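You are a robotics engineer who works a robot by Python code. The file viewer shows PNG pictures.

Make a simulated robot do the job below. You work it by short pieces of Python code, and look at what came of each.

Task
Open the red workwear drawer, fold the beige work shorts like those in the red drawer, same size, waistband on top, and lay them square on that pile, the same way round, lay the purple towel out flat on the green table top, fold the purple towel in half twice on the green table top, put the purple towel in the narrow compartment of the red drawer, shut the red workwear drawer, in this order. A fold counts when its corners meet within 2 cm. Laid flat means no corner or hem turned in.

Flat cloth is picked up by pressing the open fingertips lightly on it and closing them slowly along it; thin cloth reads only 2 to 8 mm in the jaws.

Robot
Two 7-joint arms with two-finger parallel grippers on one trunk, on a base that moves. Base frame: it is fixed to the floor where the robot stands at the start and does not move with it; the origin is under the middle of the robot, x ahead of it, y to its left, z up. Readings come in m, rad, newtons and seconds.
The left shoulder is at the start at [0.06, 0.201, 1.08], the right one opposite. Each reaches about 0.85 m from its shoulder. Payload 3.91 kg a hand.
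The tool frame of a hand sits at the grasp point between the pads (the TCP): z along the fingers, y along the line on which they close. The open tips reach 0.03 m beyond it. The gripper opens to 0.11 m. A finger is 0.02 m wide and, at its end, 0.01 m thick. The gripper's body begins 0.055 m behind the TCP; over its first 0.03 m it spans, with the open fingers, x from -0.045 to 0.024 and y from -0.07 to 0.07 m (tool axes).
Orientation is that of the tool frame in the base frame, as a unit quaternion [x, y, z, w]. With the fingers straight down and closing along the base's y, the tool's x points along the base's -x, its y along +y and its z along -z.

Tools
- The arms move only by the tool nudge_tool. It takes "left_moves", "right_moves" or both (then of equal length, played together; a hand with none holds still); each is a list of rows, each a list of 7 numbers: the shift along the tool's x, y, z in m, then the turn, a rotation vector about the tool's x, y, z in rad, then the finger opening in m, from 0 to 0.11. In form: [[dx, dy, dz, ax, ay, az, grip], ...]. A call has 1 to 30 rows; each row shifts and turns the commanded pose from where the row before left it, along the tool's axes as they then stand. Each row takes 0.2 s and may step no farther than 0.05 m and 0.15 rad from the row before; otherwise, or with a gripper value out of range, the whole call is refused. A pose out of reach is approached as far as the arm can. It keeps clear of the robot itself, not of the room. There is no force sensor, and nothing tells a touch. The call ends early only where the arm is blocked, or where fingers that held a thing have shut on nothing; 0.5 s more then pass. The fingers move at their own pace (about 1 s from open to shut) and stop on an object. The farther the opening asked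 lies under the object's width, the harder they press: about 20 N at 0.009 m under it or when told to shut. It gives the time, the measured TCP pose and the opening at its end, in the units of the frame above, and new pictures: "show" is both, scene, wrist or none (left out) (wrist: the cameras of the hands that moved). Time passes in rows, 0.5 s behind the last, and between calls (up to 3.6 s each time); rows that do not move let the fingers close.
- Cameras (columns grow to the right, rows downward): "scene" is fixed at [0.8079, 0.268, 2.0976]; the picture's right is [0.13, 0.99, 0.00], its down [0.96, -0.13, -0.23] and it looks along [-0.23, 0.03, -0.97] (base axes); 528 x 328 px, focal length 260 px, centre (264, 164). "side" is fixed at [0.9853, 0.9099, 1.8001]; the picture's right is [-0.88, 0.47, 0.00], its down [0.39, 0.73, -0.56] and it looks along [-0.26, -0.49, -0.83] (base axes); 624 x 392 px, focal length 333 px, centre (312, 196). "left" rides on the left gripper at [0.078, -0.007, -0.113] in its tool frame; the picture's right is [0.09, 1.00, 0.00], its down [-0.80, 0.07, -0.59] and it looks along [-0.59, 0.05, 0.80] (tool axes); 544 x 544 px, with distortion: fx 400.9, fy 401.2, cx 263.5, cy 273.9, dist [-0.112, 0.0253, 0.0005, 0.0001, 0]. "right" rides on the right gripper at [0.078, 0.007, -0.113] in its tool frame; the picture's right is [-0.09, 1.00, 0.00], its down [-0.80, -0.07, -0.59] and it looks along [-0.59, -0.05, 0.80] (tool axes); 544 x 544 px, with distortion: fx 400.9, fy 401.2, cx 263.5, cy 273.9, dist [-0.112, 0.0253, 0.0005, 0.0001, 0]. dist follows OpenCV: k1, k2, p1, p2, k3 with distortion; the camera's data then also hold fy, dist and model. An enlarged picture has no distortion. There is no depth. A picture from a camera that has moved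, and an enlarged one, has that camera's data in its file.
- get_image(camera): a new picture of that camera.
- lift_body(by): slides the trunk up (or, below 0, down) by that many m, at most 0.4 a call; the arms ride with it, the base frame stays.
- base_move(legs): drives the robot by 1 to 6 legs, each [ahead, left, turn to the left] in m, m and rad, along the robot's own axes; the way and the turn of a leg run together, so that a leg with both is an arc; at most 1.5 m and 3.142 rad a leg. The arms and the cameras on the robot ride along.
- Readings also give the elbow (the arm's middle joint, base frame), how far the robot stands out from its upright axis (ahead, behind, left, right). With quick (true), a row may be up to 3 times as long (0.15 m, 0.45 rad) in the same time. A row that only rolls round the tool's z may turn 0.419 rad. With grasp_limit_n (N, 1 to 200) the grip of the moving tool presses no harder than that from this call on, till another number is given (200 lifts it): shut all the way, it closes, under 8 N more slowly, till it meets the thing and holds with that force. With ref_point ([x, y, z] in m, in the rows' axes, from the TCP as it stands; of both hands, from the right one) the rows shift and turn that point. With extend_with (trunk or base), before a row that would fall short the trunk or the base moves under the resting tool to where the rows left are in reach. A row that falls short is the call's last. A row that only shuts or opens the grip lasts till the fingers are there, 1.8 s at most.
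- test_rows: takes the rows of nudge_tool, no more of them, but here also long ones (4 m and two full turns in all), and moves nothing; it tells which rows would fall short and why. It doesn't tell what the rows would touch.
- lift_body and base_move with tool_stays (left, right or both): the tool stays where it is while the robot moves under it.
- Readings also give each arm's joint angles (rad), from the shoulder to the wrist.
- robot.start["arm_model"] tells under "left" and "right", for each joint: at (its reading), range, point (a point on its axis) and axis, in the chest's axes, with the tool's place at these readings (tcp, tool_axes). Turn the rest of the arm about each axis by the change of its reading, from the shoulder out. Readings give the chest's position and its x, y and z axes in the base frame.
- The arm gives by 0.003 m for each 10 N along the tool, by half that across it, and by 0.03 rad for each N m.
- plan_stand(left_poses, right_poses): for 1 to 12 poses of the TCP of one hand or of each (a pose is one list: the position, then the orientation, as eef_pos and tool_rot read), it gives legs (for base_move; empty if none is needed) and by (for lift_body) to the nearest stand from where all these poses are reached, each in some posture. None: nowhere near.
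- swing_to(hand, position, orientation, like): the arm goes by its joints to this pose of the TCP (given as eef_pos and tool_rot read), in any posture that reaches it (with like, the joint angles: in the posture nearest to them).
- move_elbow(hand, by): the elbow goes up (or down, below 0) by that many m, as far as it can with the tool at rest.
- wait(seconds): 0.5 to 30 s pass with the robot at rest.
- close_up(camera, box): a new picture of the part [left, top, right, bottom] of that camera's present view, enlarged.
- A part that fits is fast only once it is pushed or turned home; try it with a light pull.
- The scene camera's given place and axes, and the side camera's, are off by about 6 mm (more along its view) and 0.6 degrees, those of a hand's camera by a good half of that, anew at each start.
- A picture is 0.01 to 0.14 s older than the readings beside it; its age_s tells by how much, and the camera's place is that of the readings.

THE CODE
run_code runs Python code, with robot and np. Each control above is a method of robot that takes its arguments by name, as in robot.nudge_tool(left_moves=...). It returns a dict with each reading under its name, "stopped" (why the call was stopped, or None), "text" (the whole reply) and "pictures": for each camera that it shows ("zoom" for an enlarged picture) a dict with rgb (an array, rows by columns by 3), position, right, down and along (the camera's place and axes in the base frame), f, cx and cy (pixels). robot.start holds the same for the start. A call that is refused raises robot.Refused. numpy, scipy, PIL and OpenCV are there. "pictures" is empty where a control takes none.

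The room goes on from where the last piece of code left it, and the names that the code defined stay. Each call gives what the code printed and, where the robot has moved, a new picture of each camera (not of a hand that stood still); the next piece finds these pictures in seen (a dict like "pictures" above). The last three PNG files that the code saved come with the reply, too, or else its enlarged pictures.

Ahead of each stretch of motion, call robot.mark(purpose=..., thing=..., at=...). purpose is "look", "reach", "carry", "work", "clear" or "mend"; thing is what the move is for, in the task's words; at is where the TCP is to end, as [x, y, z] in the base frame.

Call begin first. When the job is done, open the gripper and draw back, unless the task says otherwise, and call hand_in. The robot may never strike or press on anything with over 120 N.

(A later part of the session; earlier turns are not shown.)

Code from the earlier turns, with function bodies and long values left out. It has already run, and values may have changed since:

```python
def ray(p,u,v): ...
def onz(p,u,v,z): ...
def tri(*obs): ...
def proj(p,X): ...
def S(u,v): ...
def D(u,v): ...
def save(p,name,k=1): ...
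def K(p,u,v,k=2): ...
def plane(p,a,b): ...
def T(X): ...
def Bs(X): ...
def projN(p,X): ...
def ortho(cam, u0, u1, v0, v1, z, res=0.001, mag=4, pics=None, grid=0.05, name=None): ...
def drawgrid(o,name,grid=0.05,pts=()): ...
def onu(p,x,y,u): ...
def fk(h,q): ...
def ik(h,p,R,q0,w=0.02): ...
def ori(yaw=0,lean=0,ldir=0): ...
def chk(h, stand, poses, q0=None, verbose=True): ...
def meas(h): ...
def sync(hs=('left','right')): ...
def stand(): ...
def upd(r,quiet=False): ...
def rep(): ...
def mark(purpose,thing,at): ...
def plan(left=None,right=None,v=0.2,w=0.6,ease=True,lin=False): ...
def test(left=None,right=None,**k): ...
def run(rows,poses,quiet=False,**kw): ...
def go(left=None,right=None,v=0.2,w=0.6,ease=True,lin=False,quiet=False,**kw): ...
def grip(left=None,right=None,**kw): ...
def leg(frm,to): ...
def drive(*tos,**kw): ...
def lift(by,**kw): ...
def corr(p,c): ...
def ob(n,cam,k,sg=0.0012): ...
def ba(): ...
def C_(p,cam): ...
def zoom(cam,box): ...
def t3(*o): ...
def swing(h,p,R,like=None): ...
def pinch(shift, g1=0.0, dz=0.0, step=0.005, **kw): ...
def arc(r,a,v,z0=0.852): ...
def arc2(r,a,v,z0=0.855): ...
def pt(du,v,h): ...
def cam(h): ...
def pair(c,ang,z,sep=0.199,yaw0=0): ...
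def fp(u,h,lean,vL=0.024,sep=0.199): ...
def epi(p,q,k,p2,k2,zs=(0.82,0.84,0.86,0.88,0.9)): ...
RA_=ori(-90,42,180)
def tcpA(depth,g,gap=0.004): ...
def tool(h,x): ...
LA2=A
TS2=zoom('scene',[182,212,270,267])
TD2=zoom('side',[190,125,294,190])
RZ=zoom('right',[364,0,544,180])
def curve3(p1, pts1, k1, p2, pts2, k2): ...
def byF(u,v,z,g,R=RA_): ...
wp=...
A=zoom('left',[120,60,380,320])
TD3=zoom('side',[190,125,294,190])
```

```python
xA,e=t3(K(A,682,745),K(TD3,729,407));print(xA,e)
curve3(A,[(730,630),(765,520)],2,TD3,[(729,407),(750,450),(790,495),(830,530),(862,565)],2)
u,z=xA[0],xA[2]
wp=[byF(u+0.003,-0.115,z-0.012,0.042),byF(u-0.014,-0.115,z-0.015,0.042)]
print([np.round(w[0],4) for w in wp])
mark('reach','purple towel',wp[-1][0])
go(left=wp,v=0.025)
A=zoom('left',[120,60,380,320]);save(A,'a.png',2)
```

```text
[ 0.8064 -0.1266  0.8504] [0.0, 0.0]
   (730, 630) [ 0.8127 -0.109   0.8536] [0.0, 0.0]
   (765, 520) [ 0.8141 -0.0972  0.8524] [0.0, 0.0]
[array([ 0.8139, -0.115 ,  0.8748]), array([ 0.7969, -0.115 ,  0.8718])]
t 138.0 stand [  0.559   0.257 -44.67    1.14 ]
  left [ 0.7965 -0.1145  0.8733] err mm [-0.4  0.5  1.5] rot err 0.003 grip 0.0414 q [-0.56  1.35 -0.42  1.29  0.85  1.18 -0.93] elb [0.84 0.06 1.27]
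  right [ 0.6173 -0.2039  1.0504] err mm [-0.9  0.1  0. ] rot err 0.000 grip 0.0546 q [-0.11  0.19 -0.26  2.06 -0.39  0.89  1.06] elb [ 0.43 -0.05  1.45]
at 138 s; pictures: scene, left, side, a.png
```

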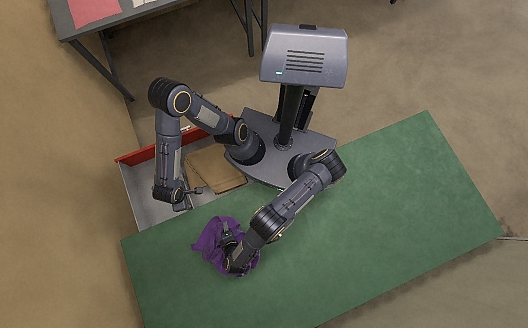

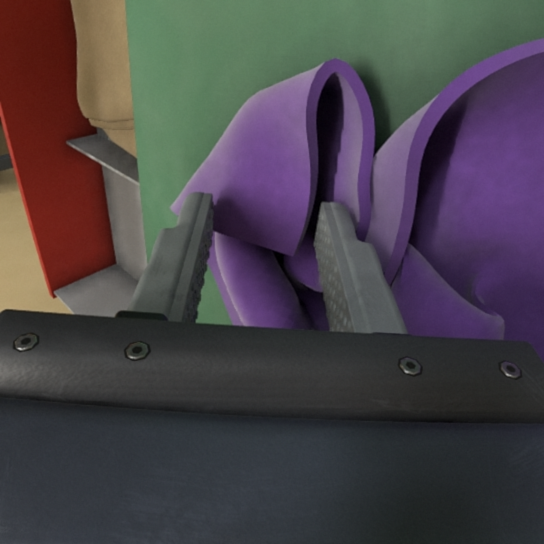

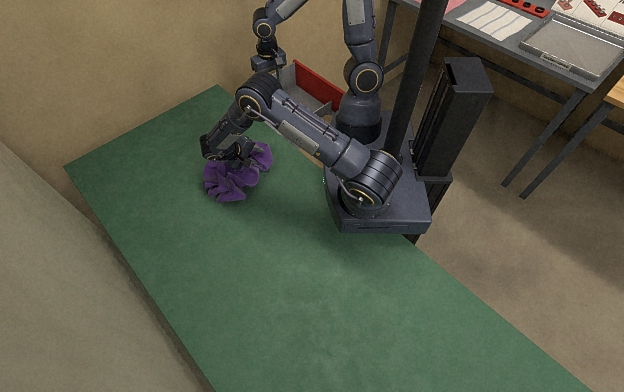

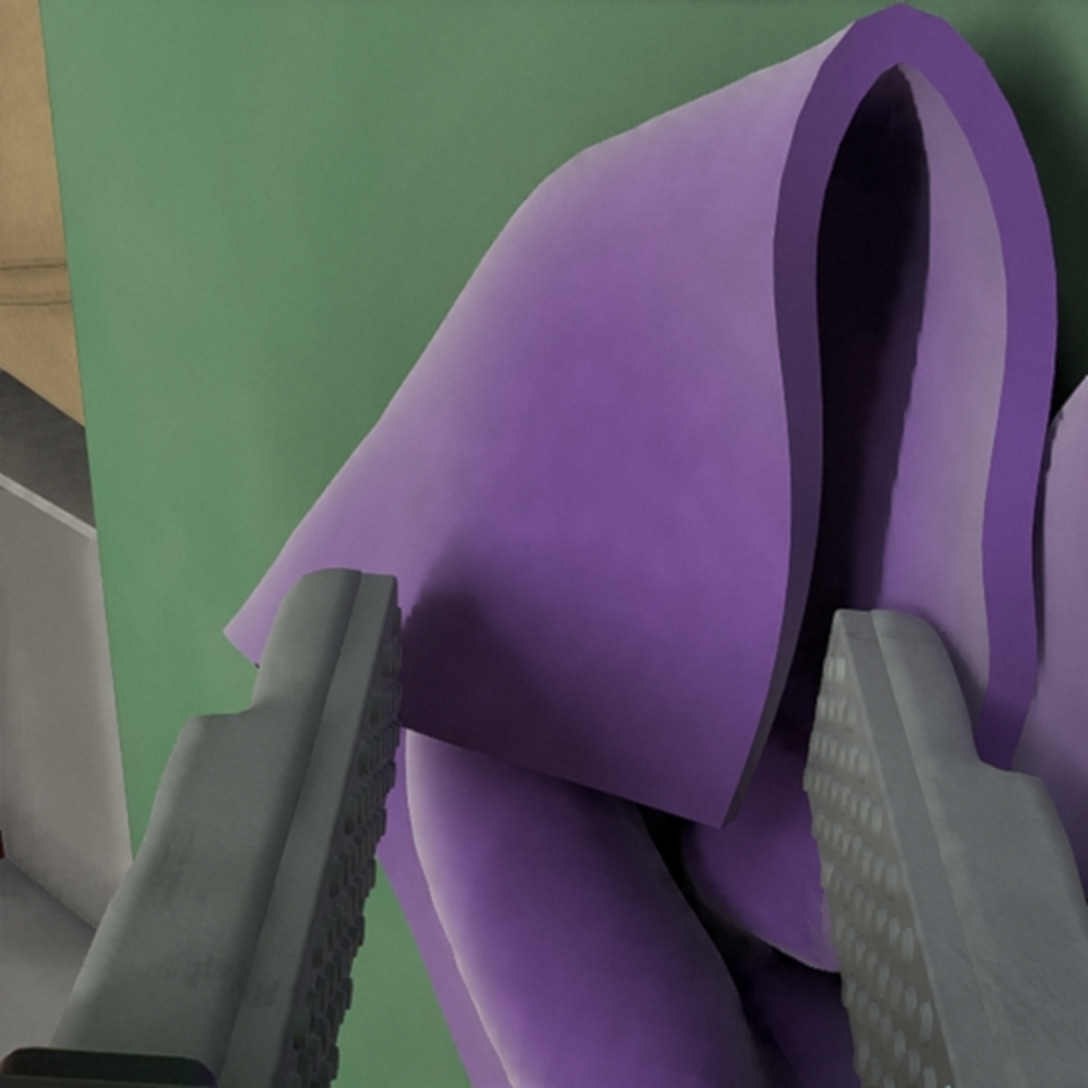

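```python
LA4=A;TD4=zoom('side',[200,130,304,195]);save(TD4,'b.png',2.5);TS4=zoom('scene',[182,205,270,260]);save(TS4,'a.png',3)
```

```text
at 138 s; pictures: b.png, a.png
```

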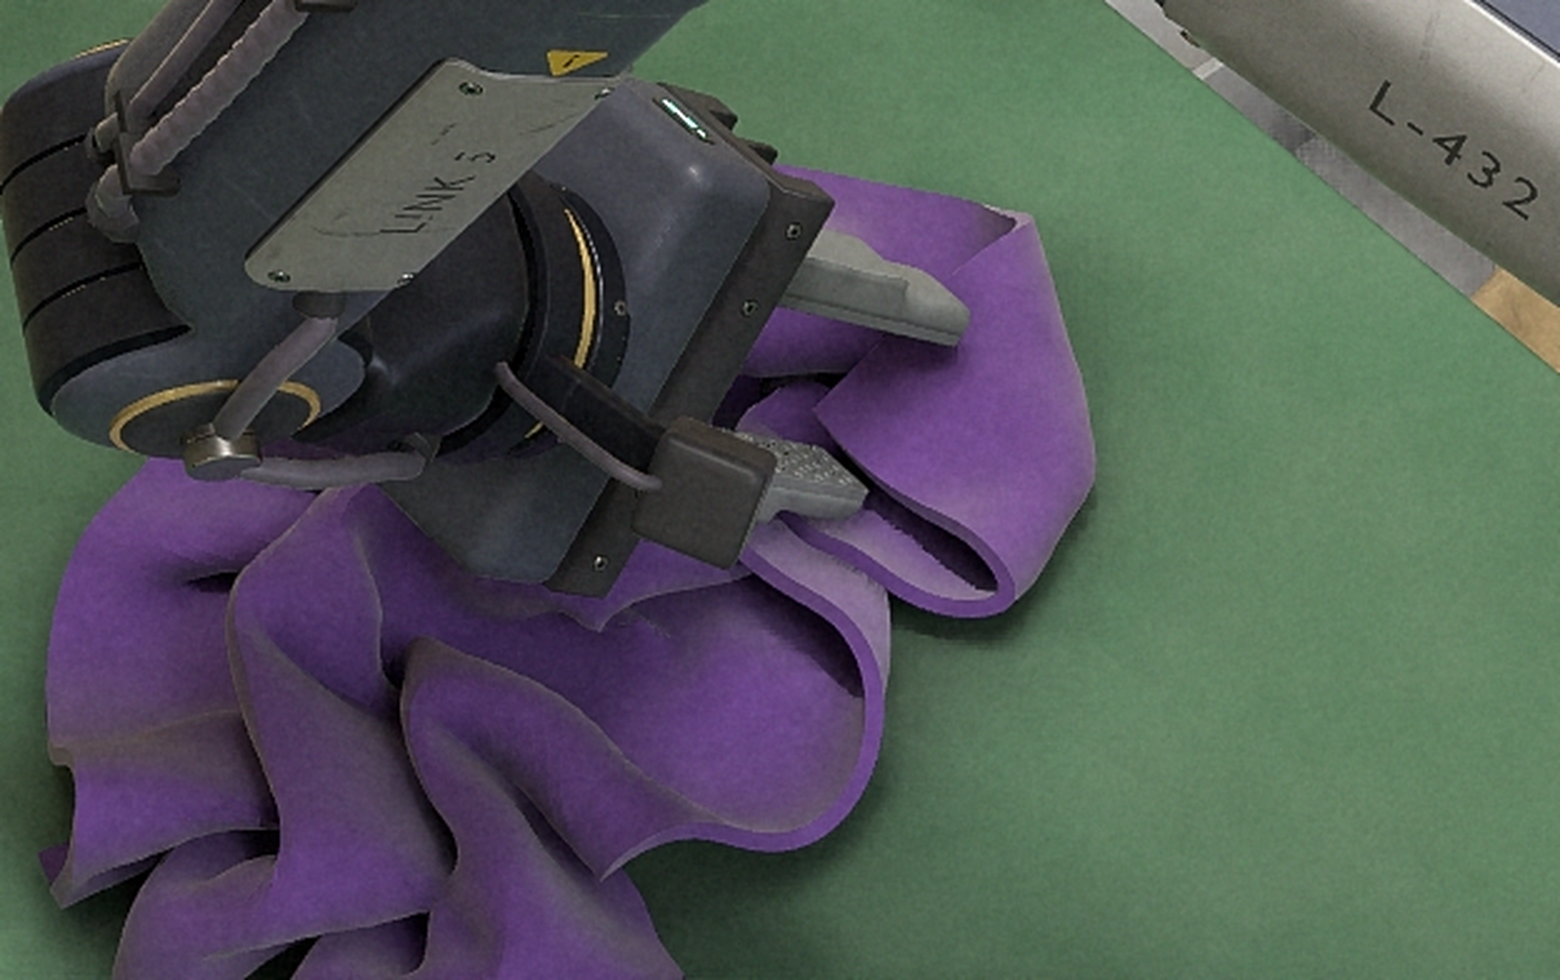

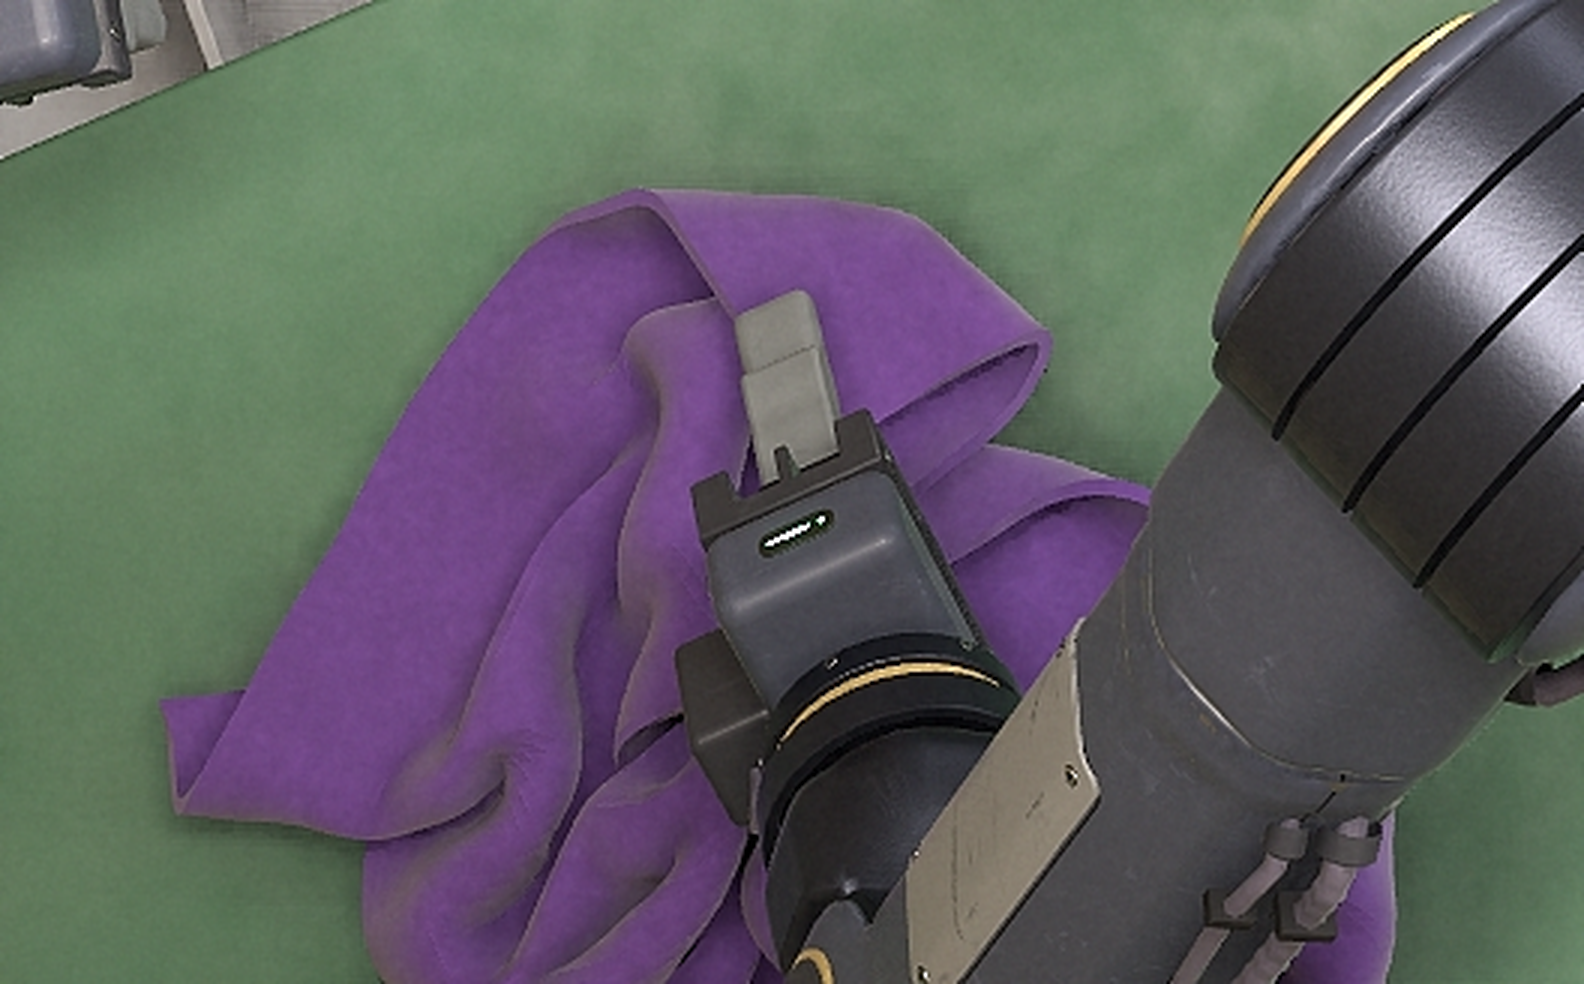

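```python
xA,e=t3(K(LA4,723,826),K(TD4,813,408,2.5));print(xA,e,tool('left',xA))
curve3(LA4,[(760,720),(785,600)],2,TD4,[(813,408),(835,445),(880,480),(940,515),(990,550)],2.5)
curve3(LA4,[(620,795),(520,762),(420,730)],2,TD4,[(813,408),(850,372),(890,335),(955,272)],2.5)
p,R=meas('left');print('far tip',p+R@[0,0.0207,0.03],'near tip',p+R@[0,-0.0207,0.03])
```

```text
[ 0.7919 -0.1248  0.8502] [0.0002, 0.0002] [-0.0103  0.012   0.0202]
   (760, 720) [ 0.7974 -0.1082  0.8553] [0.0, 0.0]
   (785, 600) [ 0.7945 -0.0991  0.8499] [0.0, 0.0]
   (620, 795) [ 0.7561 -0.151   0.822 ] [0.0, 0.0]
   (520, 762) [ 0.7359 -0.1564  0.8198] [0.0, 0.0]
   (420, 730) [ 0.7328 -0.146   0.8363] [0.0002, 0.0002]
far tip [ 0.7918 -0.1145  0.8372] near tip [ 0.7611 -0.1144  0.8649]
at 138 s; pictures: none, as the robot has not moved
```

```python
w=byF(0.784,-0.114,0.840,0.042)
mark('reach','purple towel',w[0])
go(left=[w],v=0.02,quiet=True)
w2=byF(0.784,-0.114,0.849,0.004)
pinch({'left':w2[0]-w[0]},step=0.007)
A=zoom('left',[150,90,380,320]);save(A,'a.png',2)
```

```text
t 141.5 stand [  0.559   0.257 -44.67    1.14 ]
  left [ 0.8025 -0.1135  0.8732] err mm [-0.1  0.5  0.6] rot err 0.005 grip 0.0027 q [-0.55  1.35 -0.42  1.28  0.84  1.19 -0.92] elb [0.85 0.06 1.27]
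  right [ 0.6176 -0.204   1.0504] err mm [-0.6  0.1  0. ] rot err 0.000 grip 0.0546 q [-0.11  0.19 -0.26  2.06 -0.39  0.89  1.06] elb [ 0.43 -0.05  1.45]
at 141 s; pictures: scene, left, side, a.png
```

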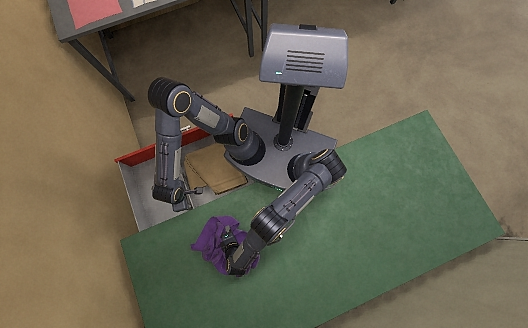

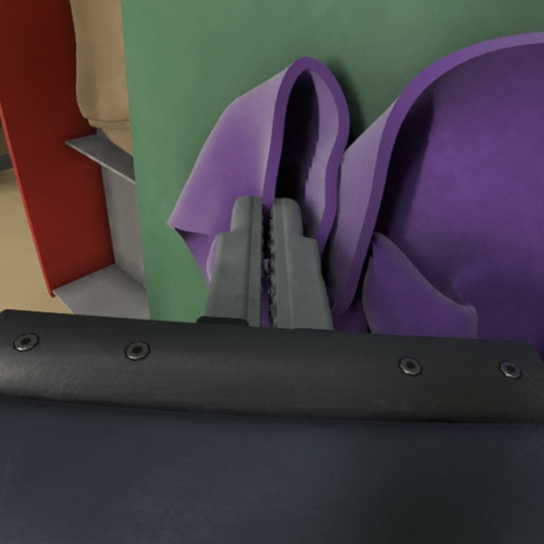

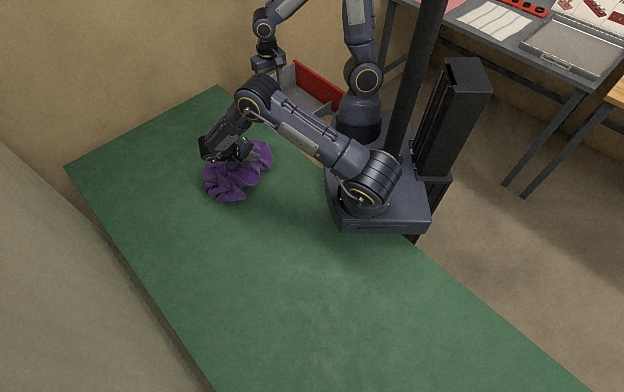

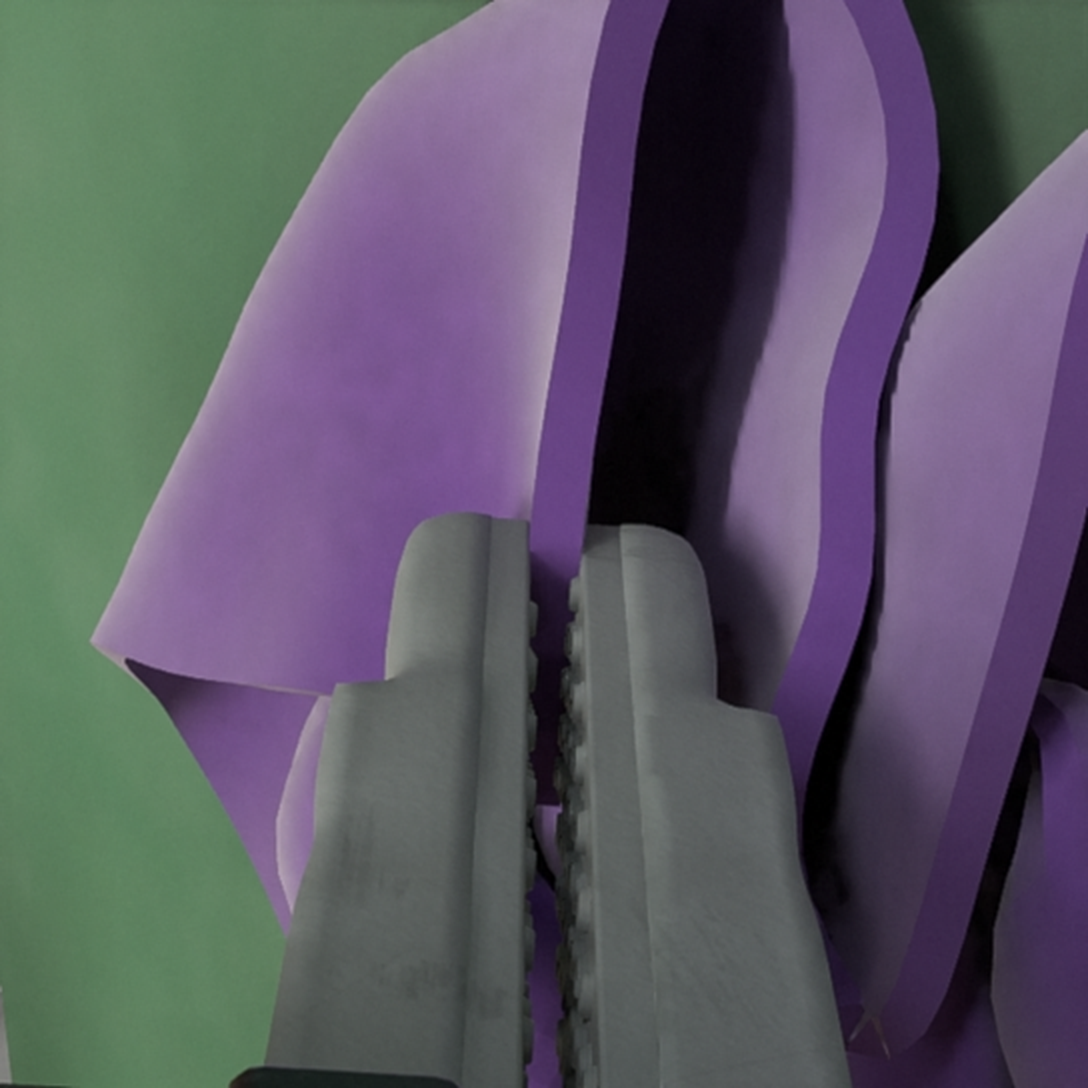

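```python
wp=[([0.81,-0.11,0.95],ori(-90,30,180)),([0.83,-0.07,1.12],ori(-90,12,180)),([0.85,-0.02,1.29],ori(-90,10,-90))]
r=test(left=wp)
if 'every row' in r['text']:
    mark('work','purple towel',wp[-1][0])
    go(left=wp,v=0.14)
    TS5=zoom('scene',[170,190,290,290]);TD5=zoom('side',[160,70,330,220]);save(TS5,'a.png',2.5);save(TD5,'b.png',2.5)
```

```text
13 rows: every row is in reach
t 145.4 stand [  0.559   0.257 -44.67    1.14 ]
  left [ 0.8504 -0.0189  1.2912] err mm [0.4 1.1 1.2] rot err 0.003 grip 0.0027 q [-1.39  0.48 -1.01  1.38  0.15  1.47 -0.39] elb [0.73 0.31 1.47]
  right [ 0.6177 -0.2039  1.0504] err mm [-0.5  0.2  0. ] rot err 0.000 grip 0.0546 q [-0.11  0.2  -0.26  2.05 -0.39  0.88  1.06] elb [ 0.43 -0.05  1.45]
at 146 s; pictures: scene, left, side, a.png, b.png
```

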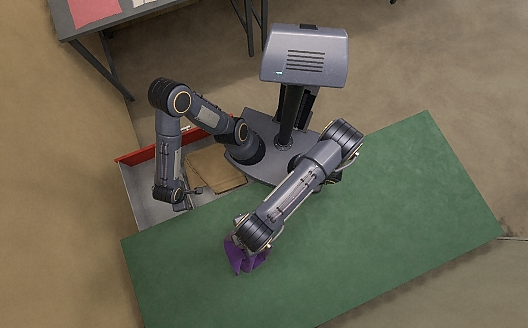

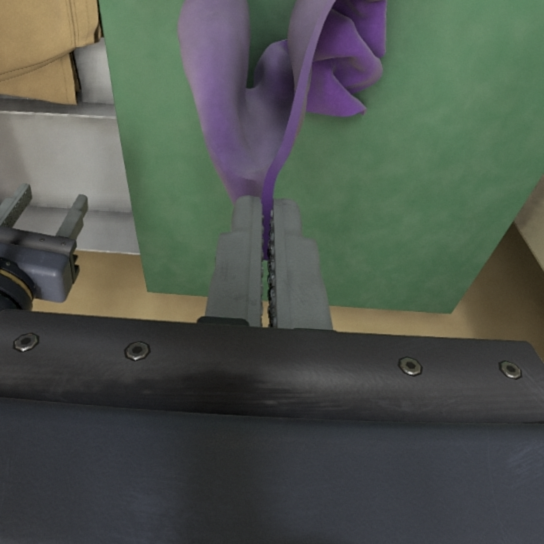

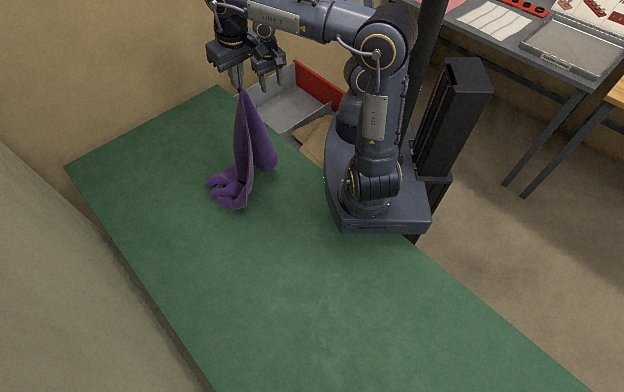

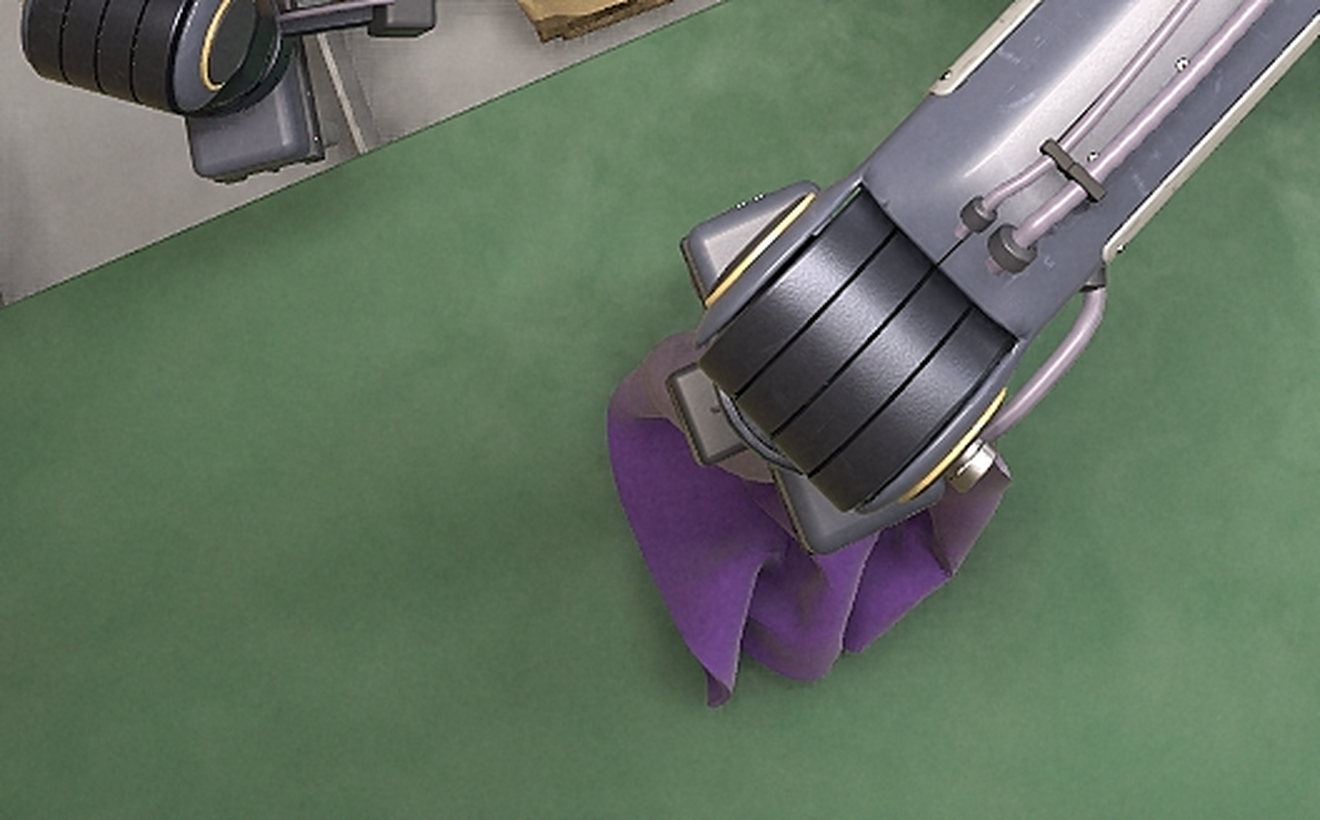

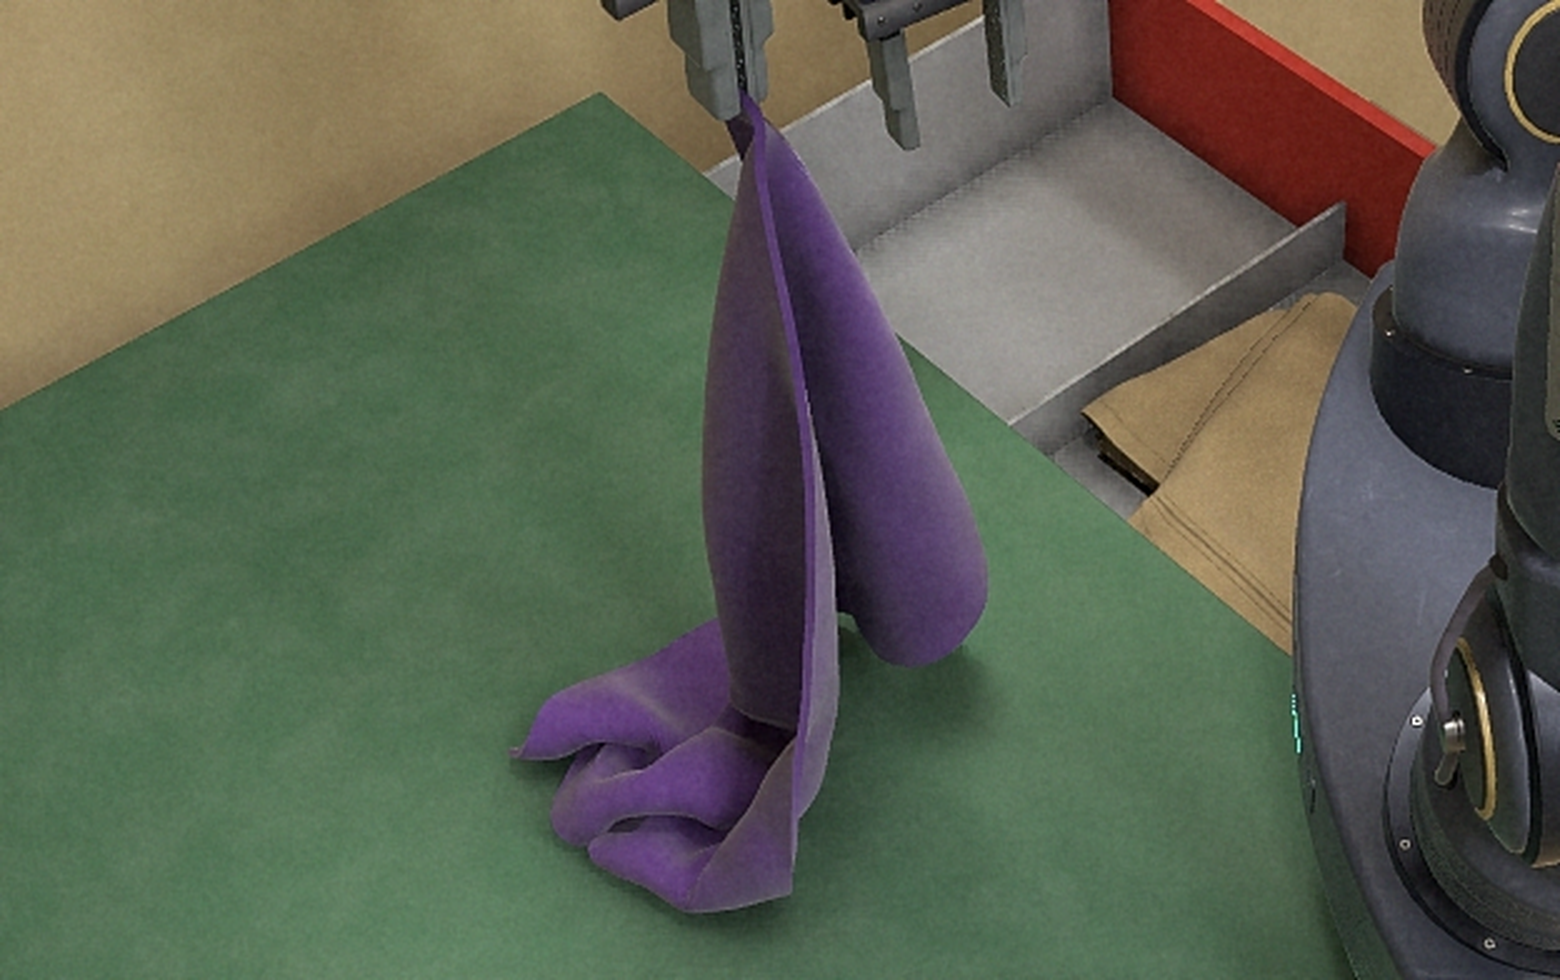

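```python
wp=[([0.70,-0.19,0.985],ori(-130,68,50),0.05)]
r=test(right=wp)
if 'every row' in r['text']:
    mark('reach','purple towel',wp[-1][0])
    go(right=wp)
    A=zoom('right',[100,0,440,340]);save(A,'a.png',2)
```

```text
13 rows: every row is in reach
t 151.5 stand [  0.559   0.257 -44.67    1.14 ]
  left [ 0.85   -0.0193  1.2909] err mm [-0.   0.7  0.9] rot err 0.003 grip 0.0027 q [-1.39  0.48 -1.01  1.38  0.15  1.47 -0.39] elb [0.73 0.31 1.48]
  right [ 0.6998 -0.1895  0.9852] err mm [-0.2  0.5  0.2] rot err 0.006 grip 0.0516 q [ 0.49  0.77 -0.05  1.7   0.69  1.33  0.56] elb [ 0.47 -0.21  1.33]
at 152 s; pictures: scene, right, side, a.png
```

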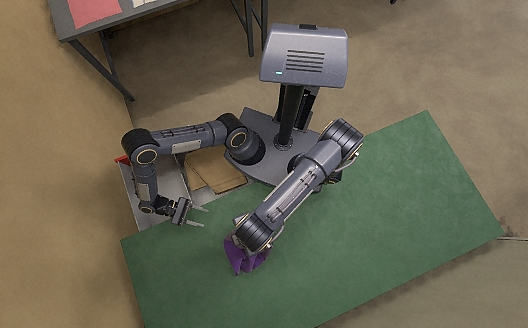

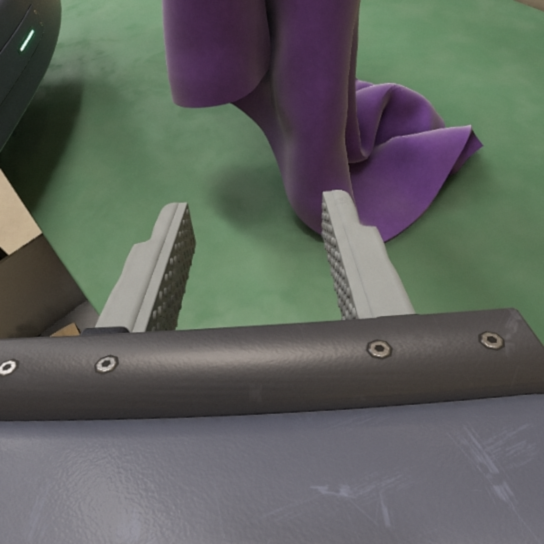

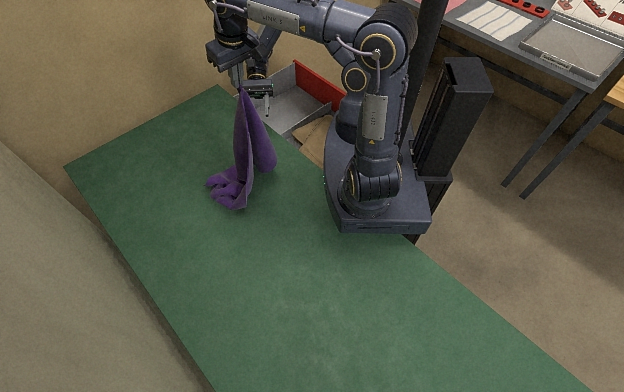

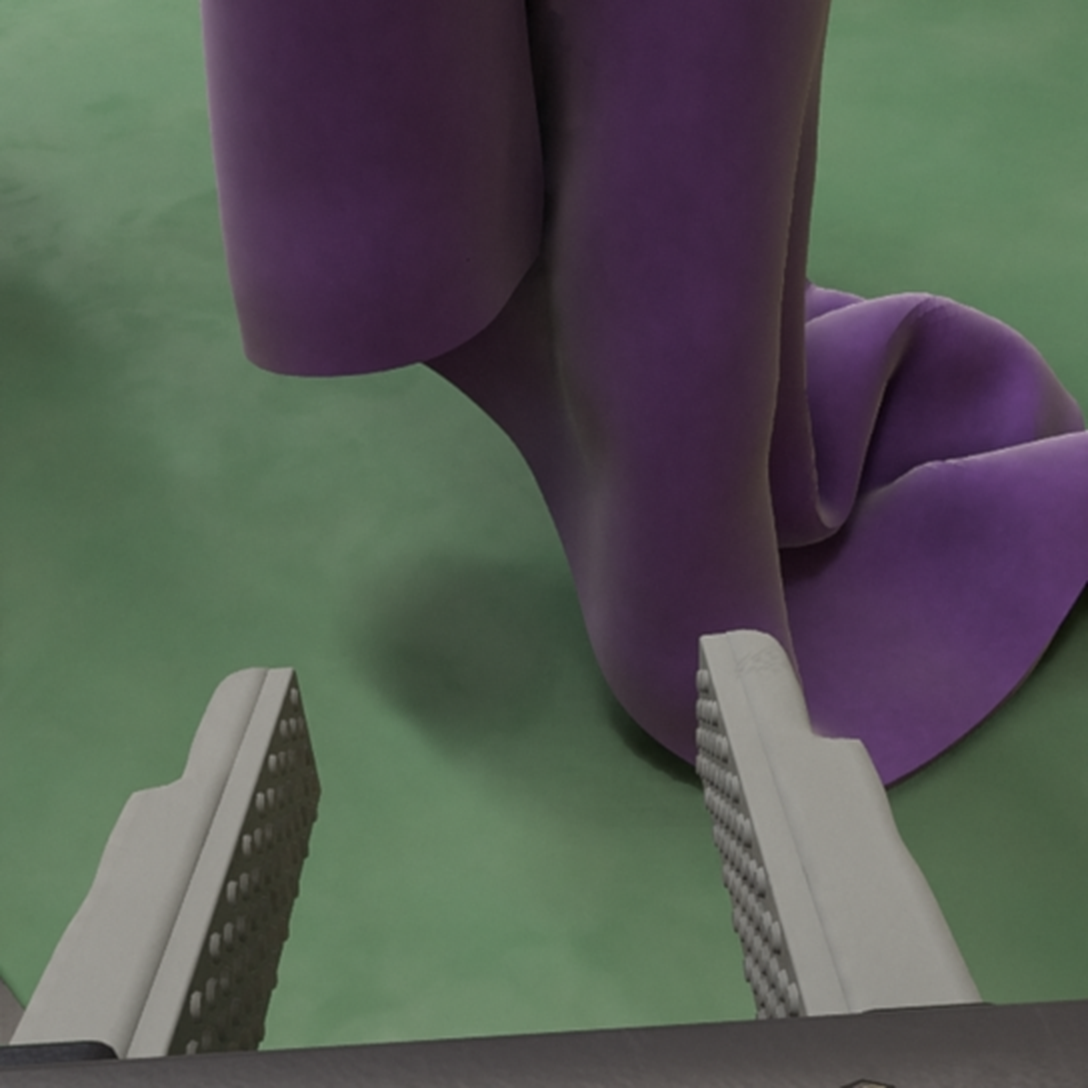

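```python
def bright(p,g=0.6): 
    a=p['rgb'].astype(float)/255;a=a/np.percentile(a,99.5);return (np.clip(a,0,1)**g*255).astype(np.uint8)
RB1=zoom('right',[190,0,330,140]);save(bright(RB1),'a.png',2)
LB1=zoom('left',[160,0,400,240]);save(bright(LB1,0.8),'b.png',2)
for zz in(0.90,0.92,0.94,0.96): print(T(onz(*K(A,540,255),zz)),T(onz(*K(A,330,376),zz)),T(onz(*K(TD5,915,665,2.5),zz)))
```

```text
[0.8721 0.0009 0.9   ] [0.7972 0.0027 0.9   ] [ 0.8259 -0.0077  0.9   ]
[ 0.8509 -0.0243  0.92  ] [ 0.7835 -0.0227  0.92  ] [0.8341 0.006  0.92  ]
[ 0.8298 -0.0496  0.94  ] [ 0.7698 -0.0482  0.94  ] [0.8424 0.0197 0.94  ]
[ 0.8086 -0.0749  0.96  ] [ 0.7561 -0.0736  0.96  ] [0.8506 0.0334 0.96  ]
at 152 s; pictures: a.png, b.png
```

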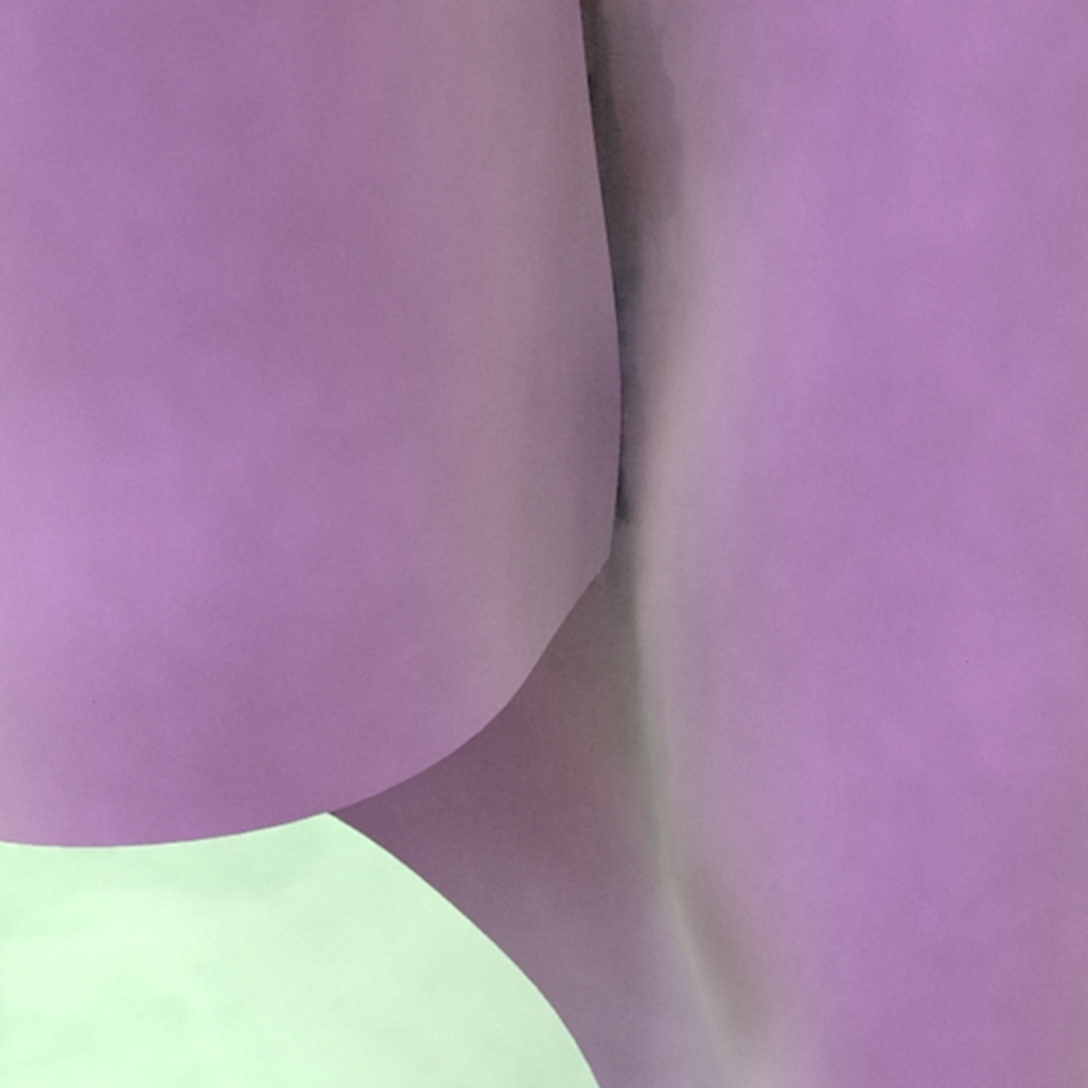

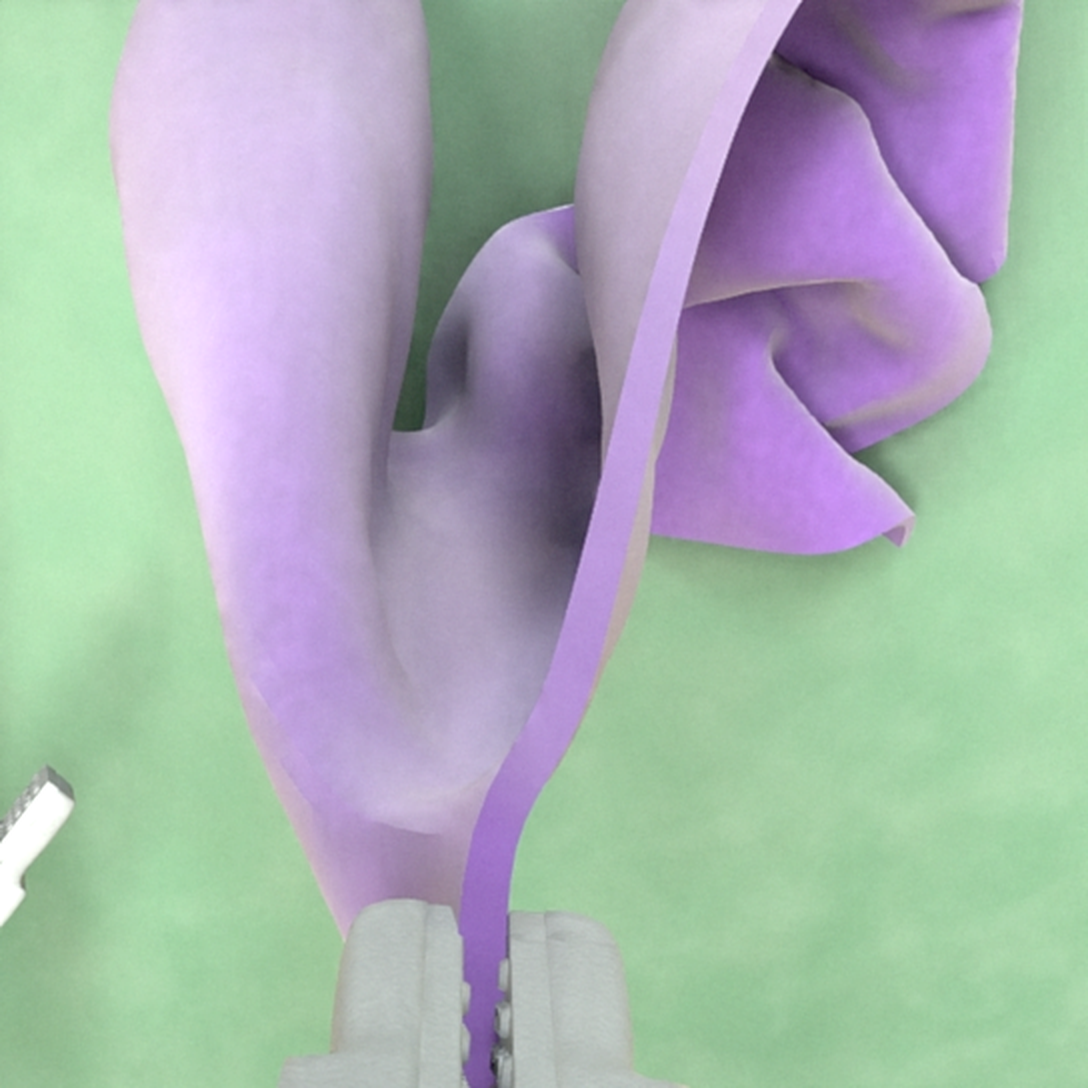

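```python
TS6=zoom('scene',[205,230,293,285]);TD6=zoom('side',[185,155,289,220]);save(bright(TS6,0.8),'a.png',3);save(bright(TD6,0.8),'b.png',2.5)
```

```text
at 152 s; pictures: a.png, b.png
```

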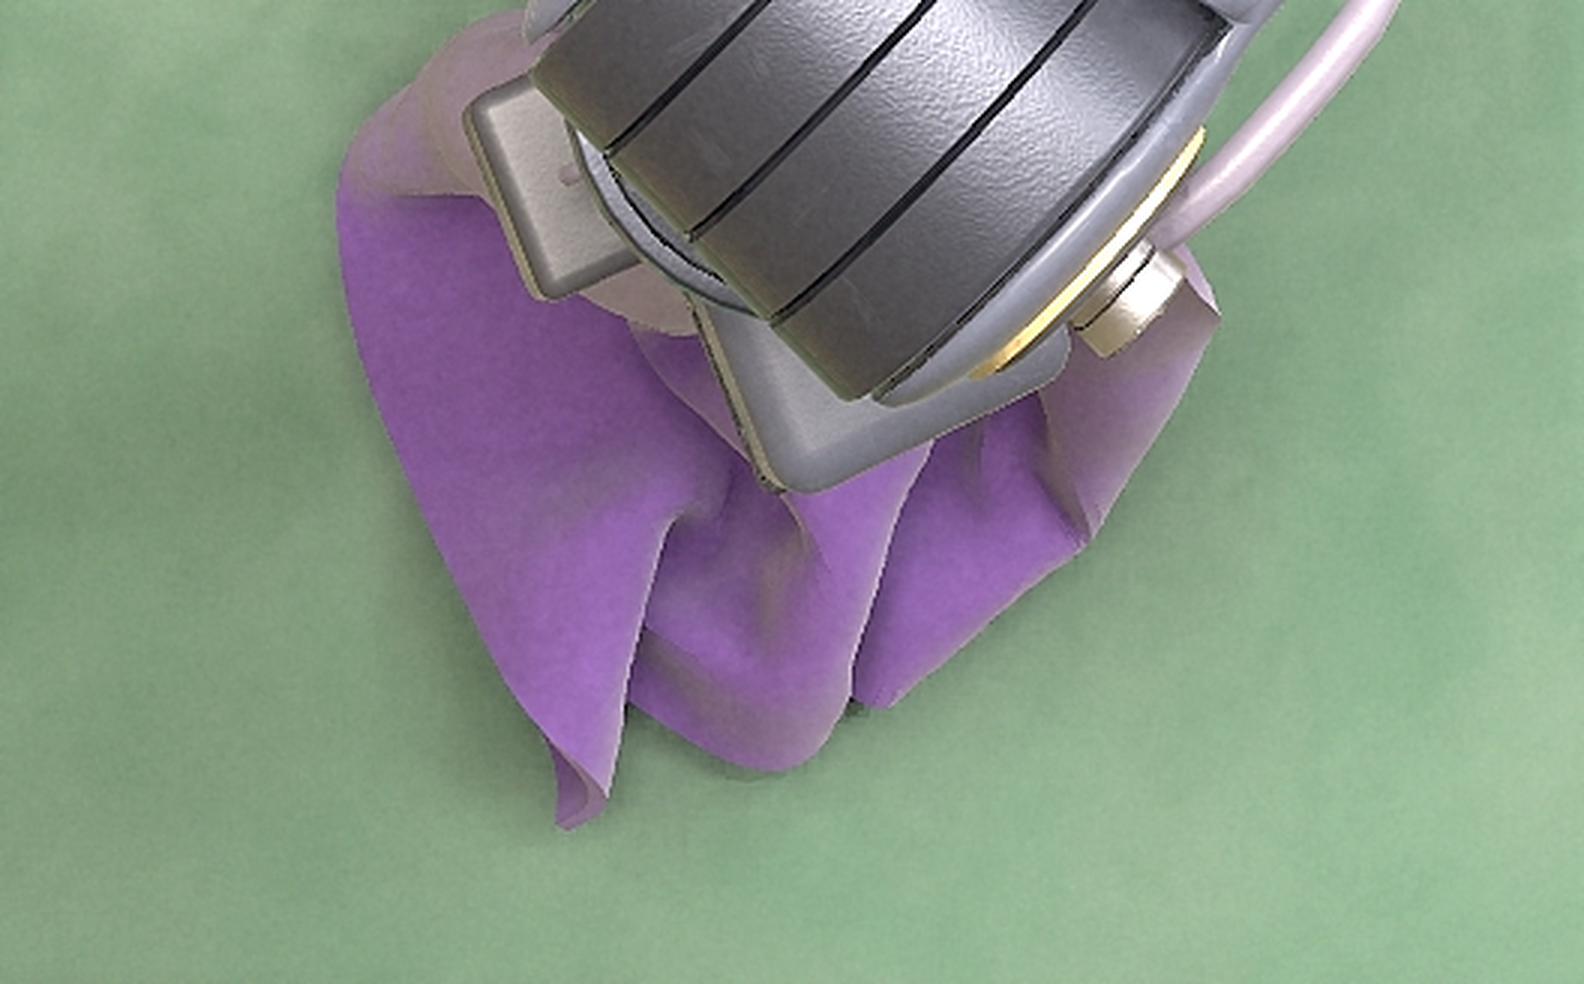

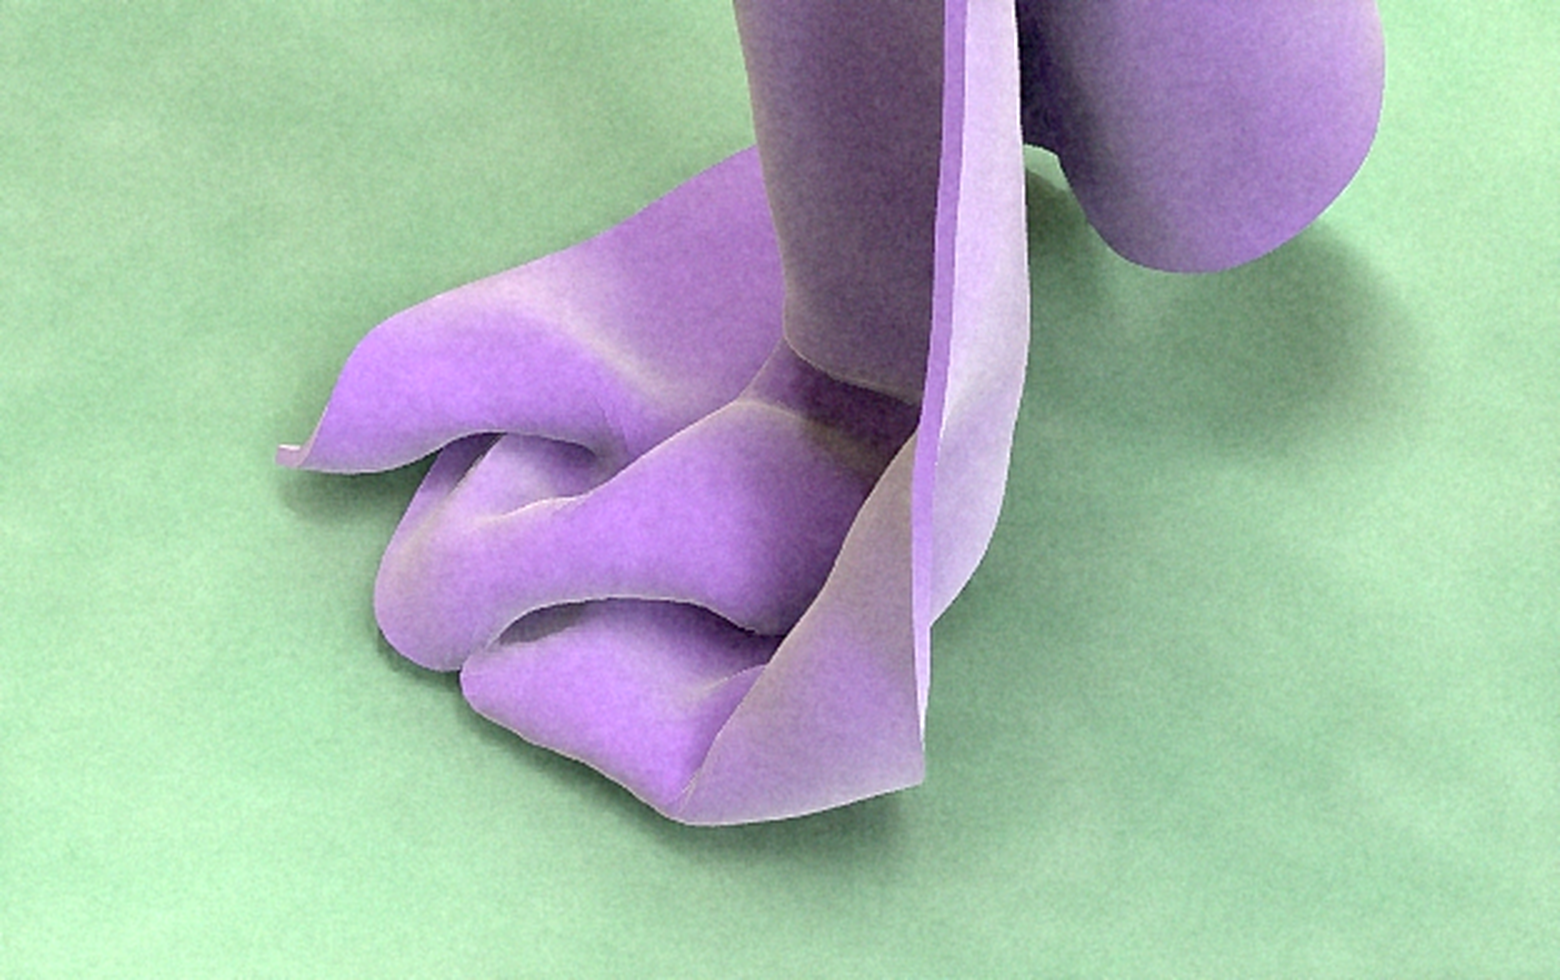

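```python
xD,e=t3(K(TS6,1220,318,3),K(TD6,922,780,2.5));print('D',xD,e,np.linalg.norm(xD-meas('left')[0]))
print(t3(K(TS6,1088,545,3),K(TD6,688,822,2.5)),t3(K(TS6,885,707,3),K(TD6,465,690,2.5)),t3(K(TS6,562,828,3),K(TD6,279,450,2.5)))
LB2=zoom('left',[240,0,400,160]);save(bright(LB2,0.8),'a.png',2)
print(proj(LB2,Bs(xD))*2)
curve3(LB1,[(790,10),(740,100),(690,220),(655,330),(610,520),(570,690)],2,TD5,[(795,800),(800,680),(808,560),(810,470),(800,370),(778,260),(762,170),(755,120)],2.5)
```

```text
D [0.9501 0.0419 0.8694] [0.0018, 0.0018] 0.43750723939545405
(array([ 0.9877, -0.0106,  0.8315]), [0.0012, 0.0012]) (array([ 1.0031, -0.0742,  0.8325]), [0.0004, 0.0004]) (array([ 0.9962, -0.1603,  0.8342]), [0.0005, 0.0005])
[ 896.6644 -383.4144]
   (790, 10) [0.882  0.032  1.1257] [0.0, 0.0]
   (740, 100) [0.8757 0.0245 1.1386] [0.0, 0.0]
   (690, 220) [0.8688 0.0173 1.1634] [0.0001, 0.0001]
   (655, 330) [0.8647 0.0107 1.1816] [0.0, 0.0]
   (610, 520) [0.8594 0.0028 1.2147] [0.0, 0.0]
   (570, 690) [ 0.8553 -0.0028  1.2401] [0.0001, 0.0001]
at 152 s; pictures: a.png
```

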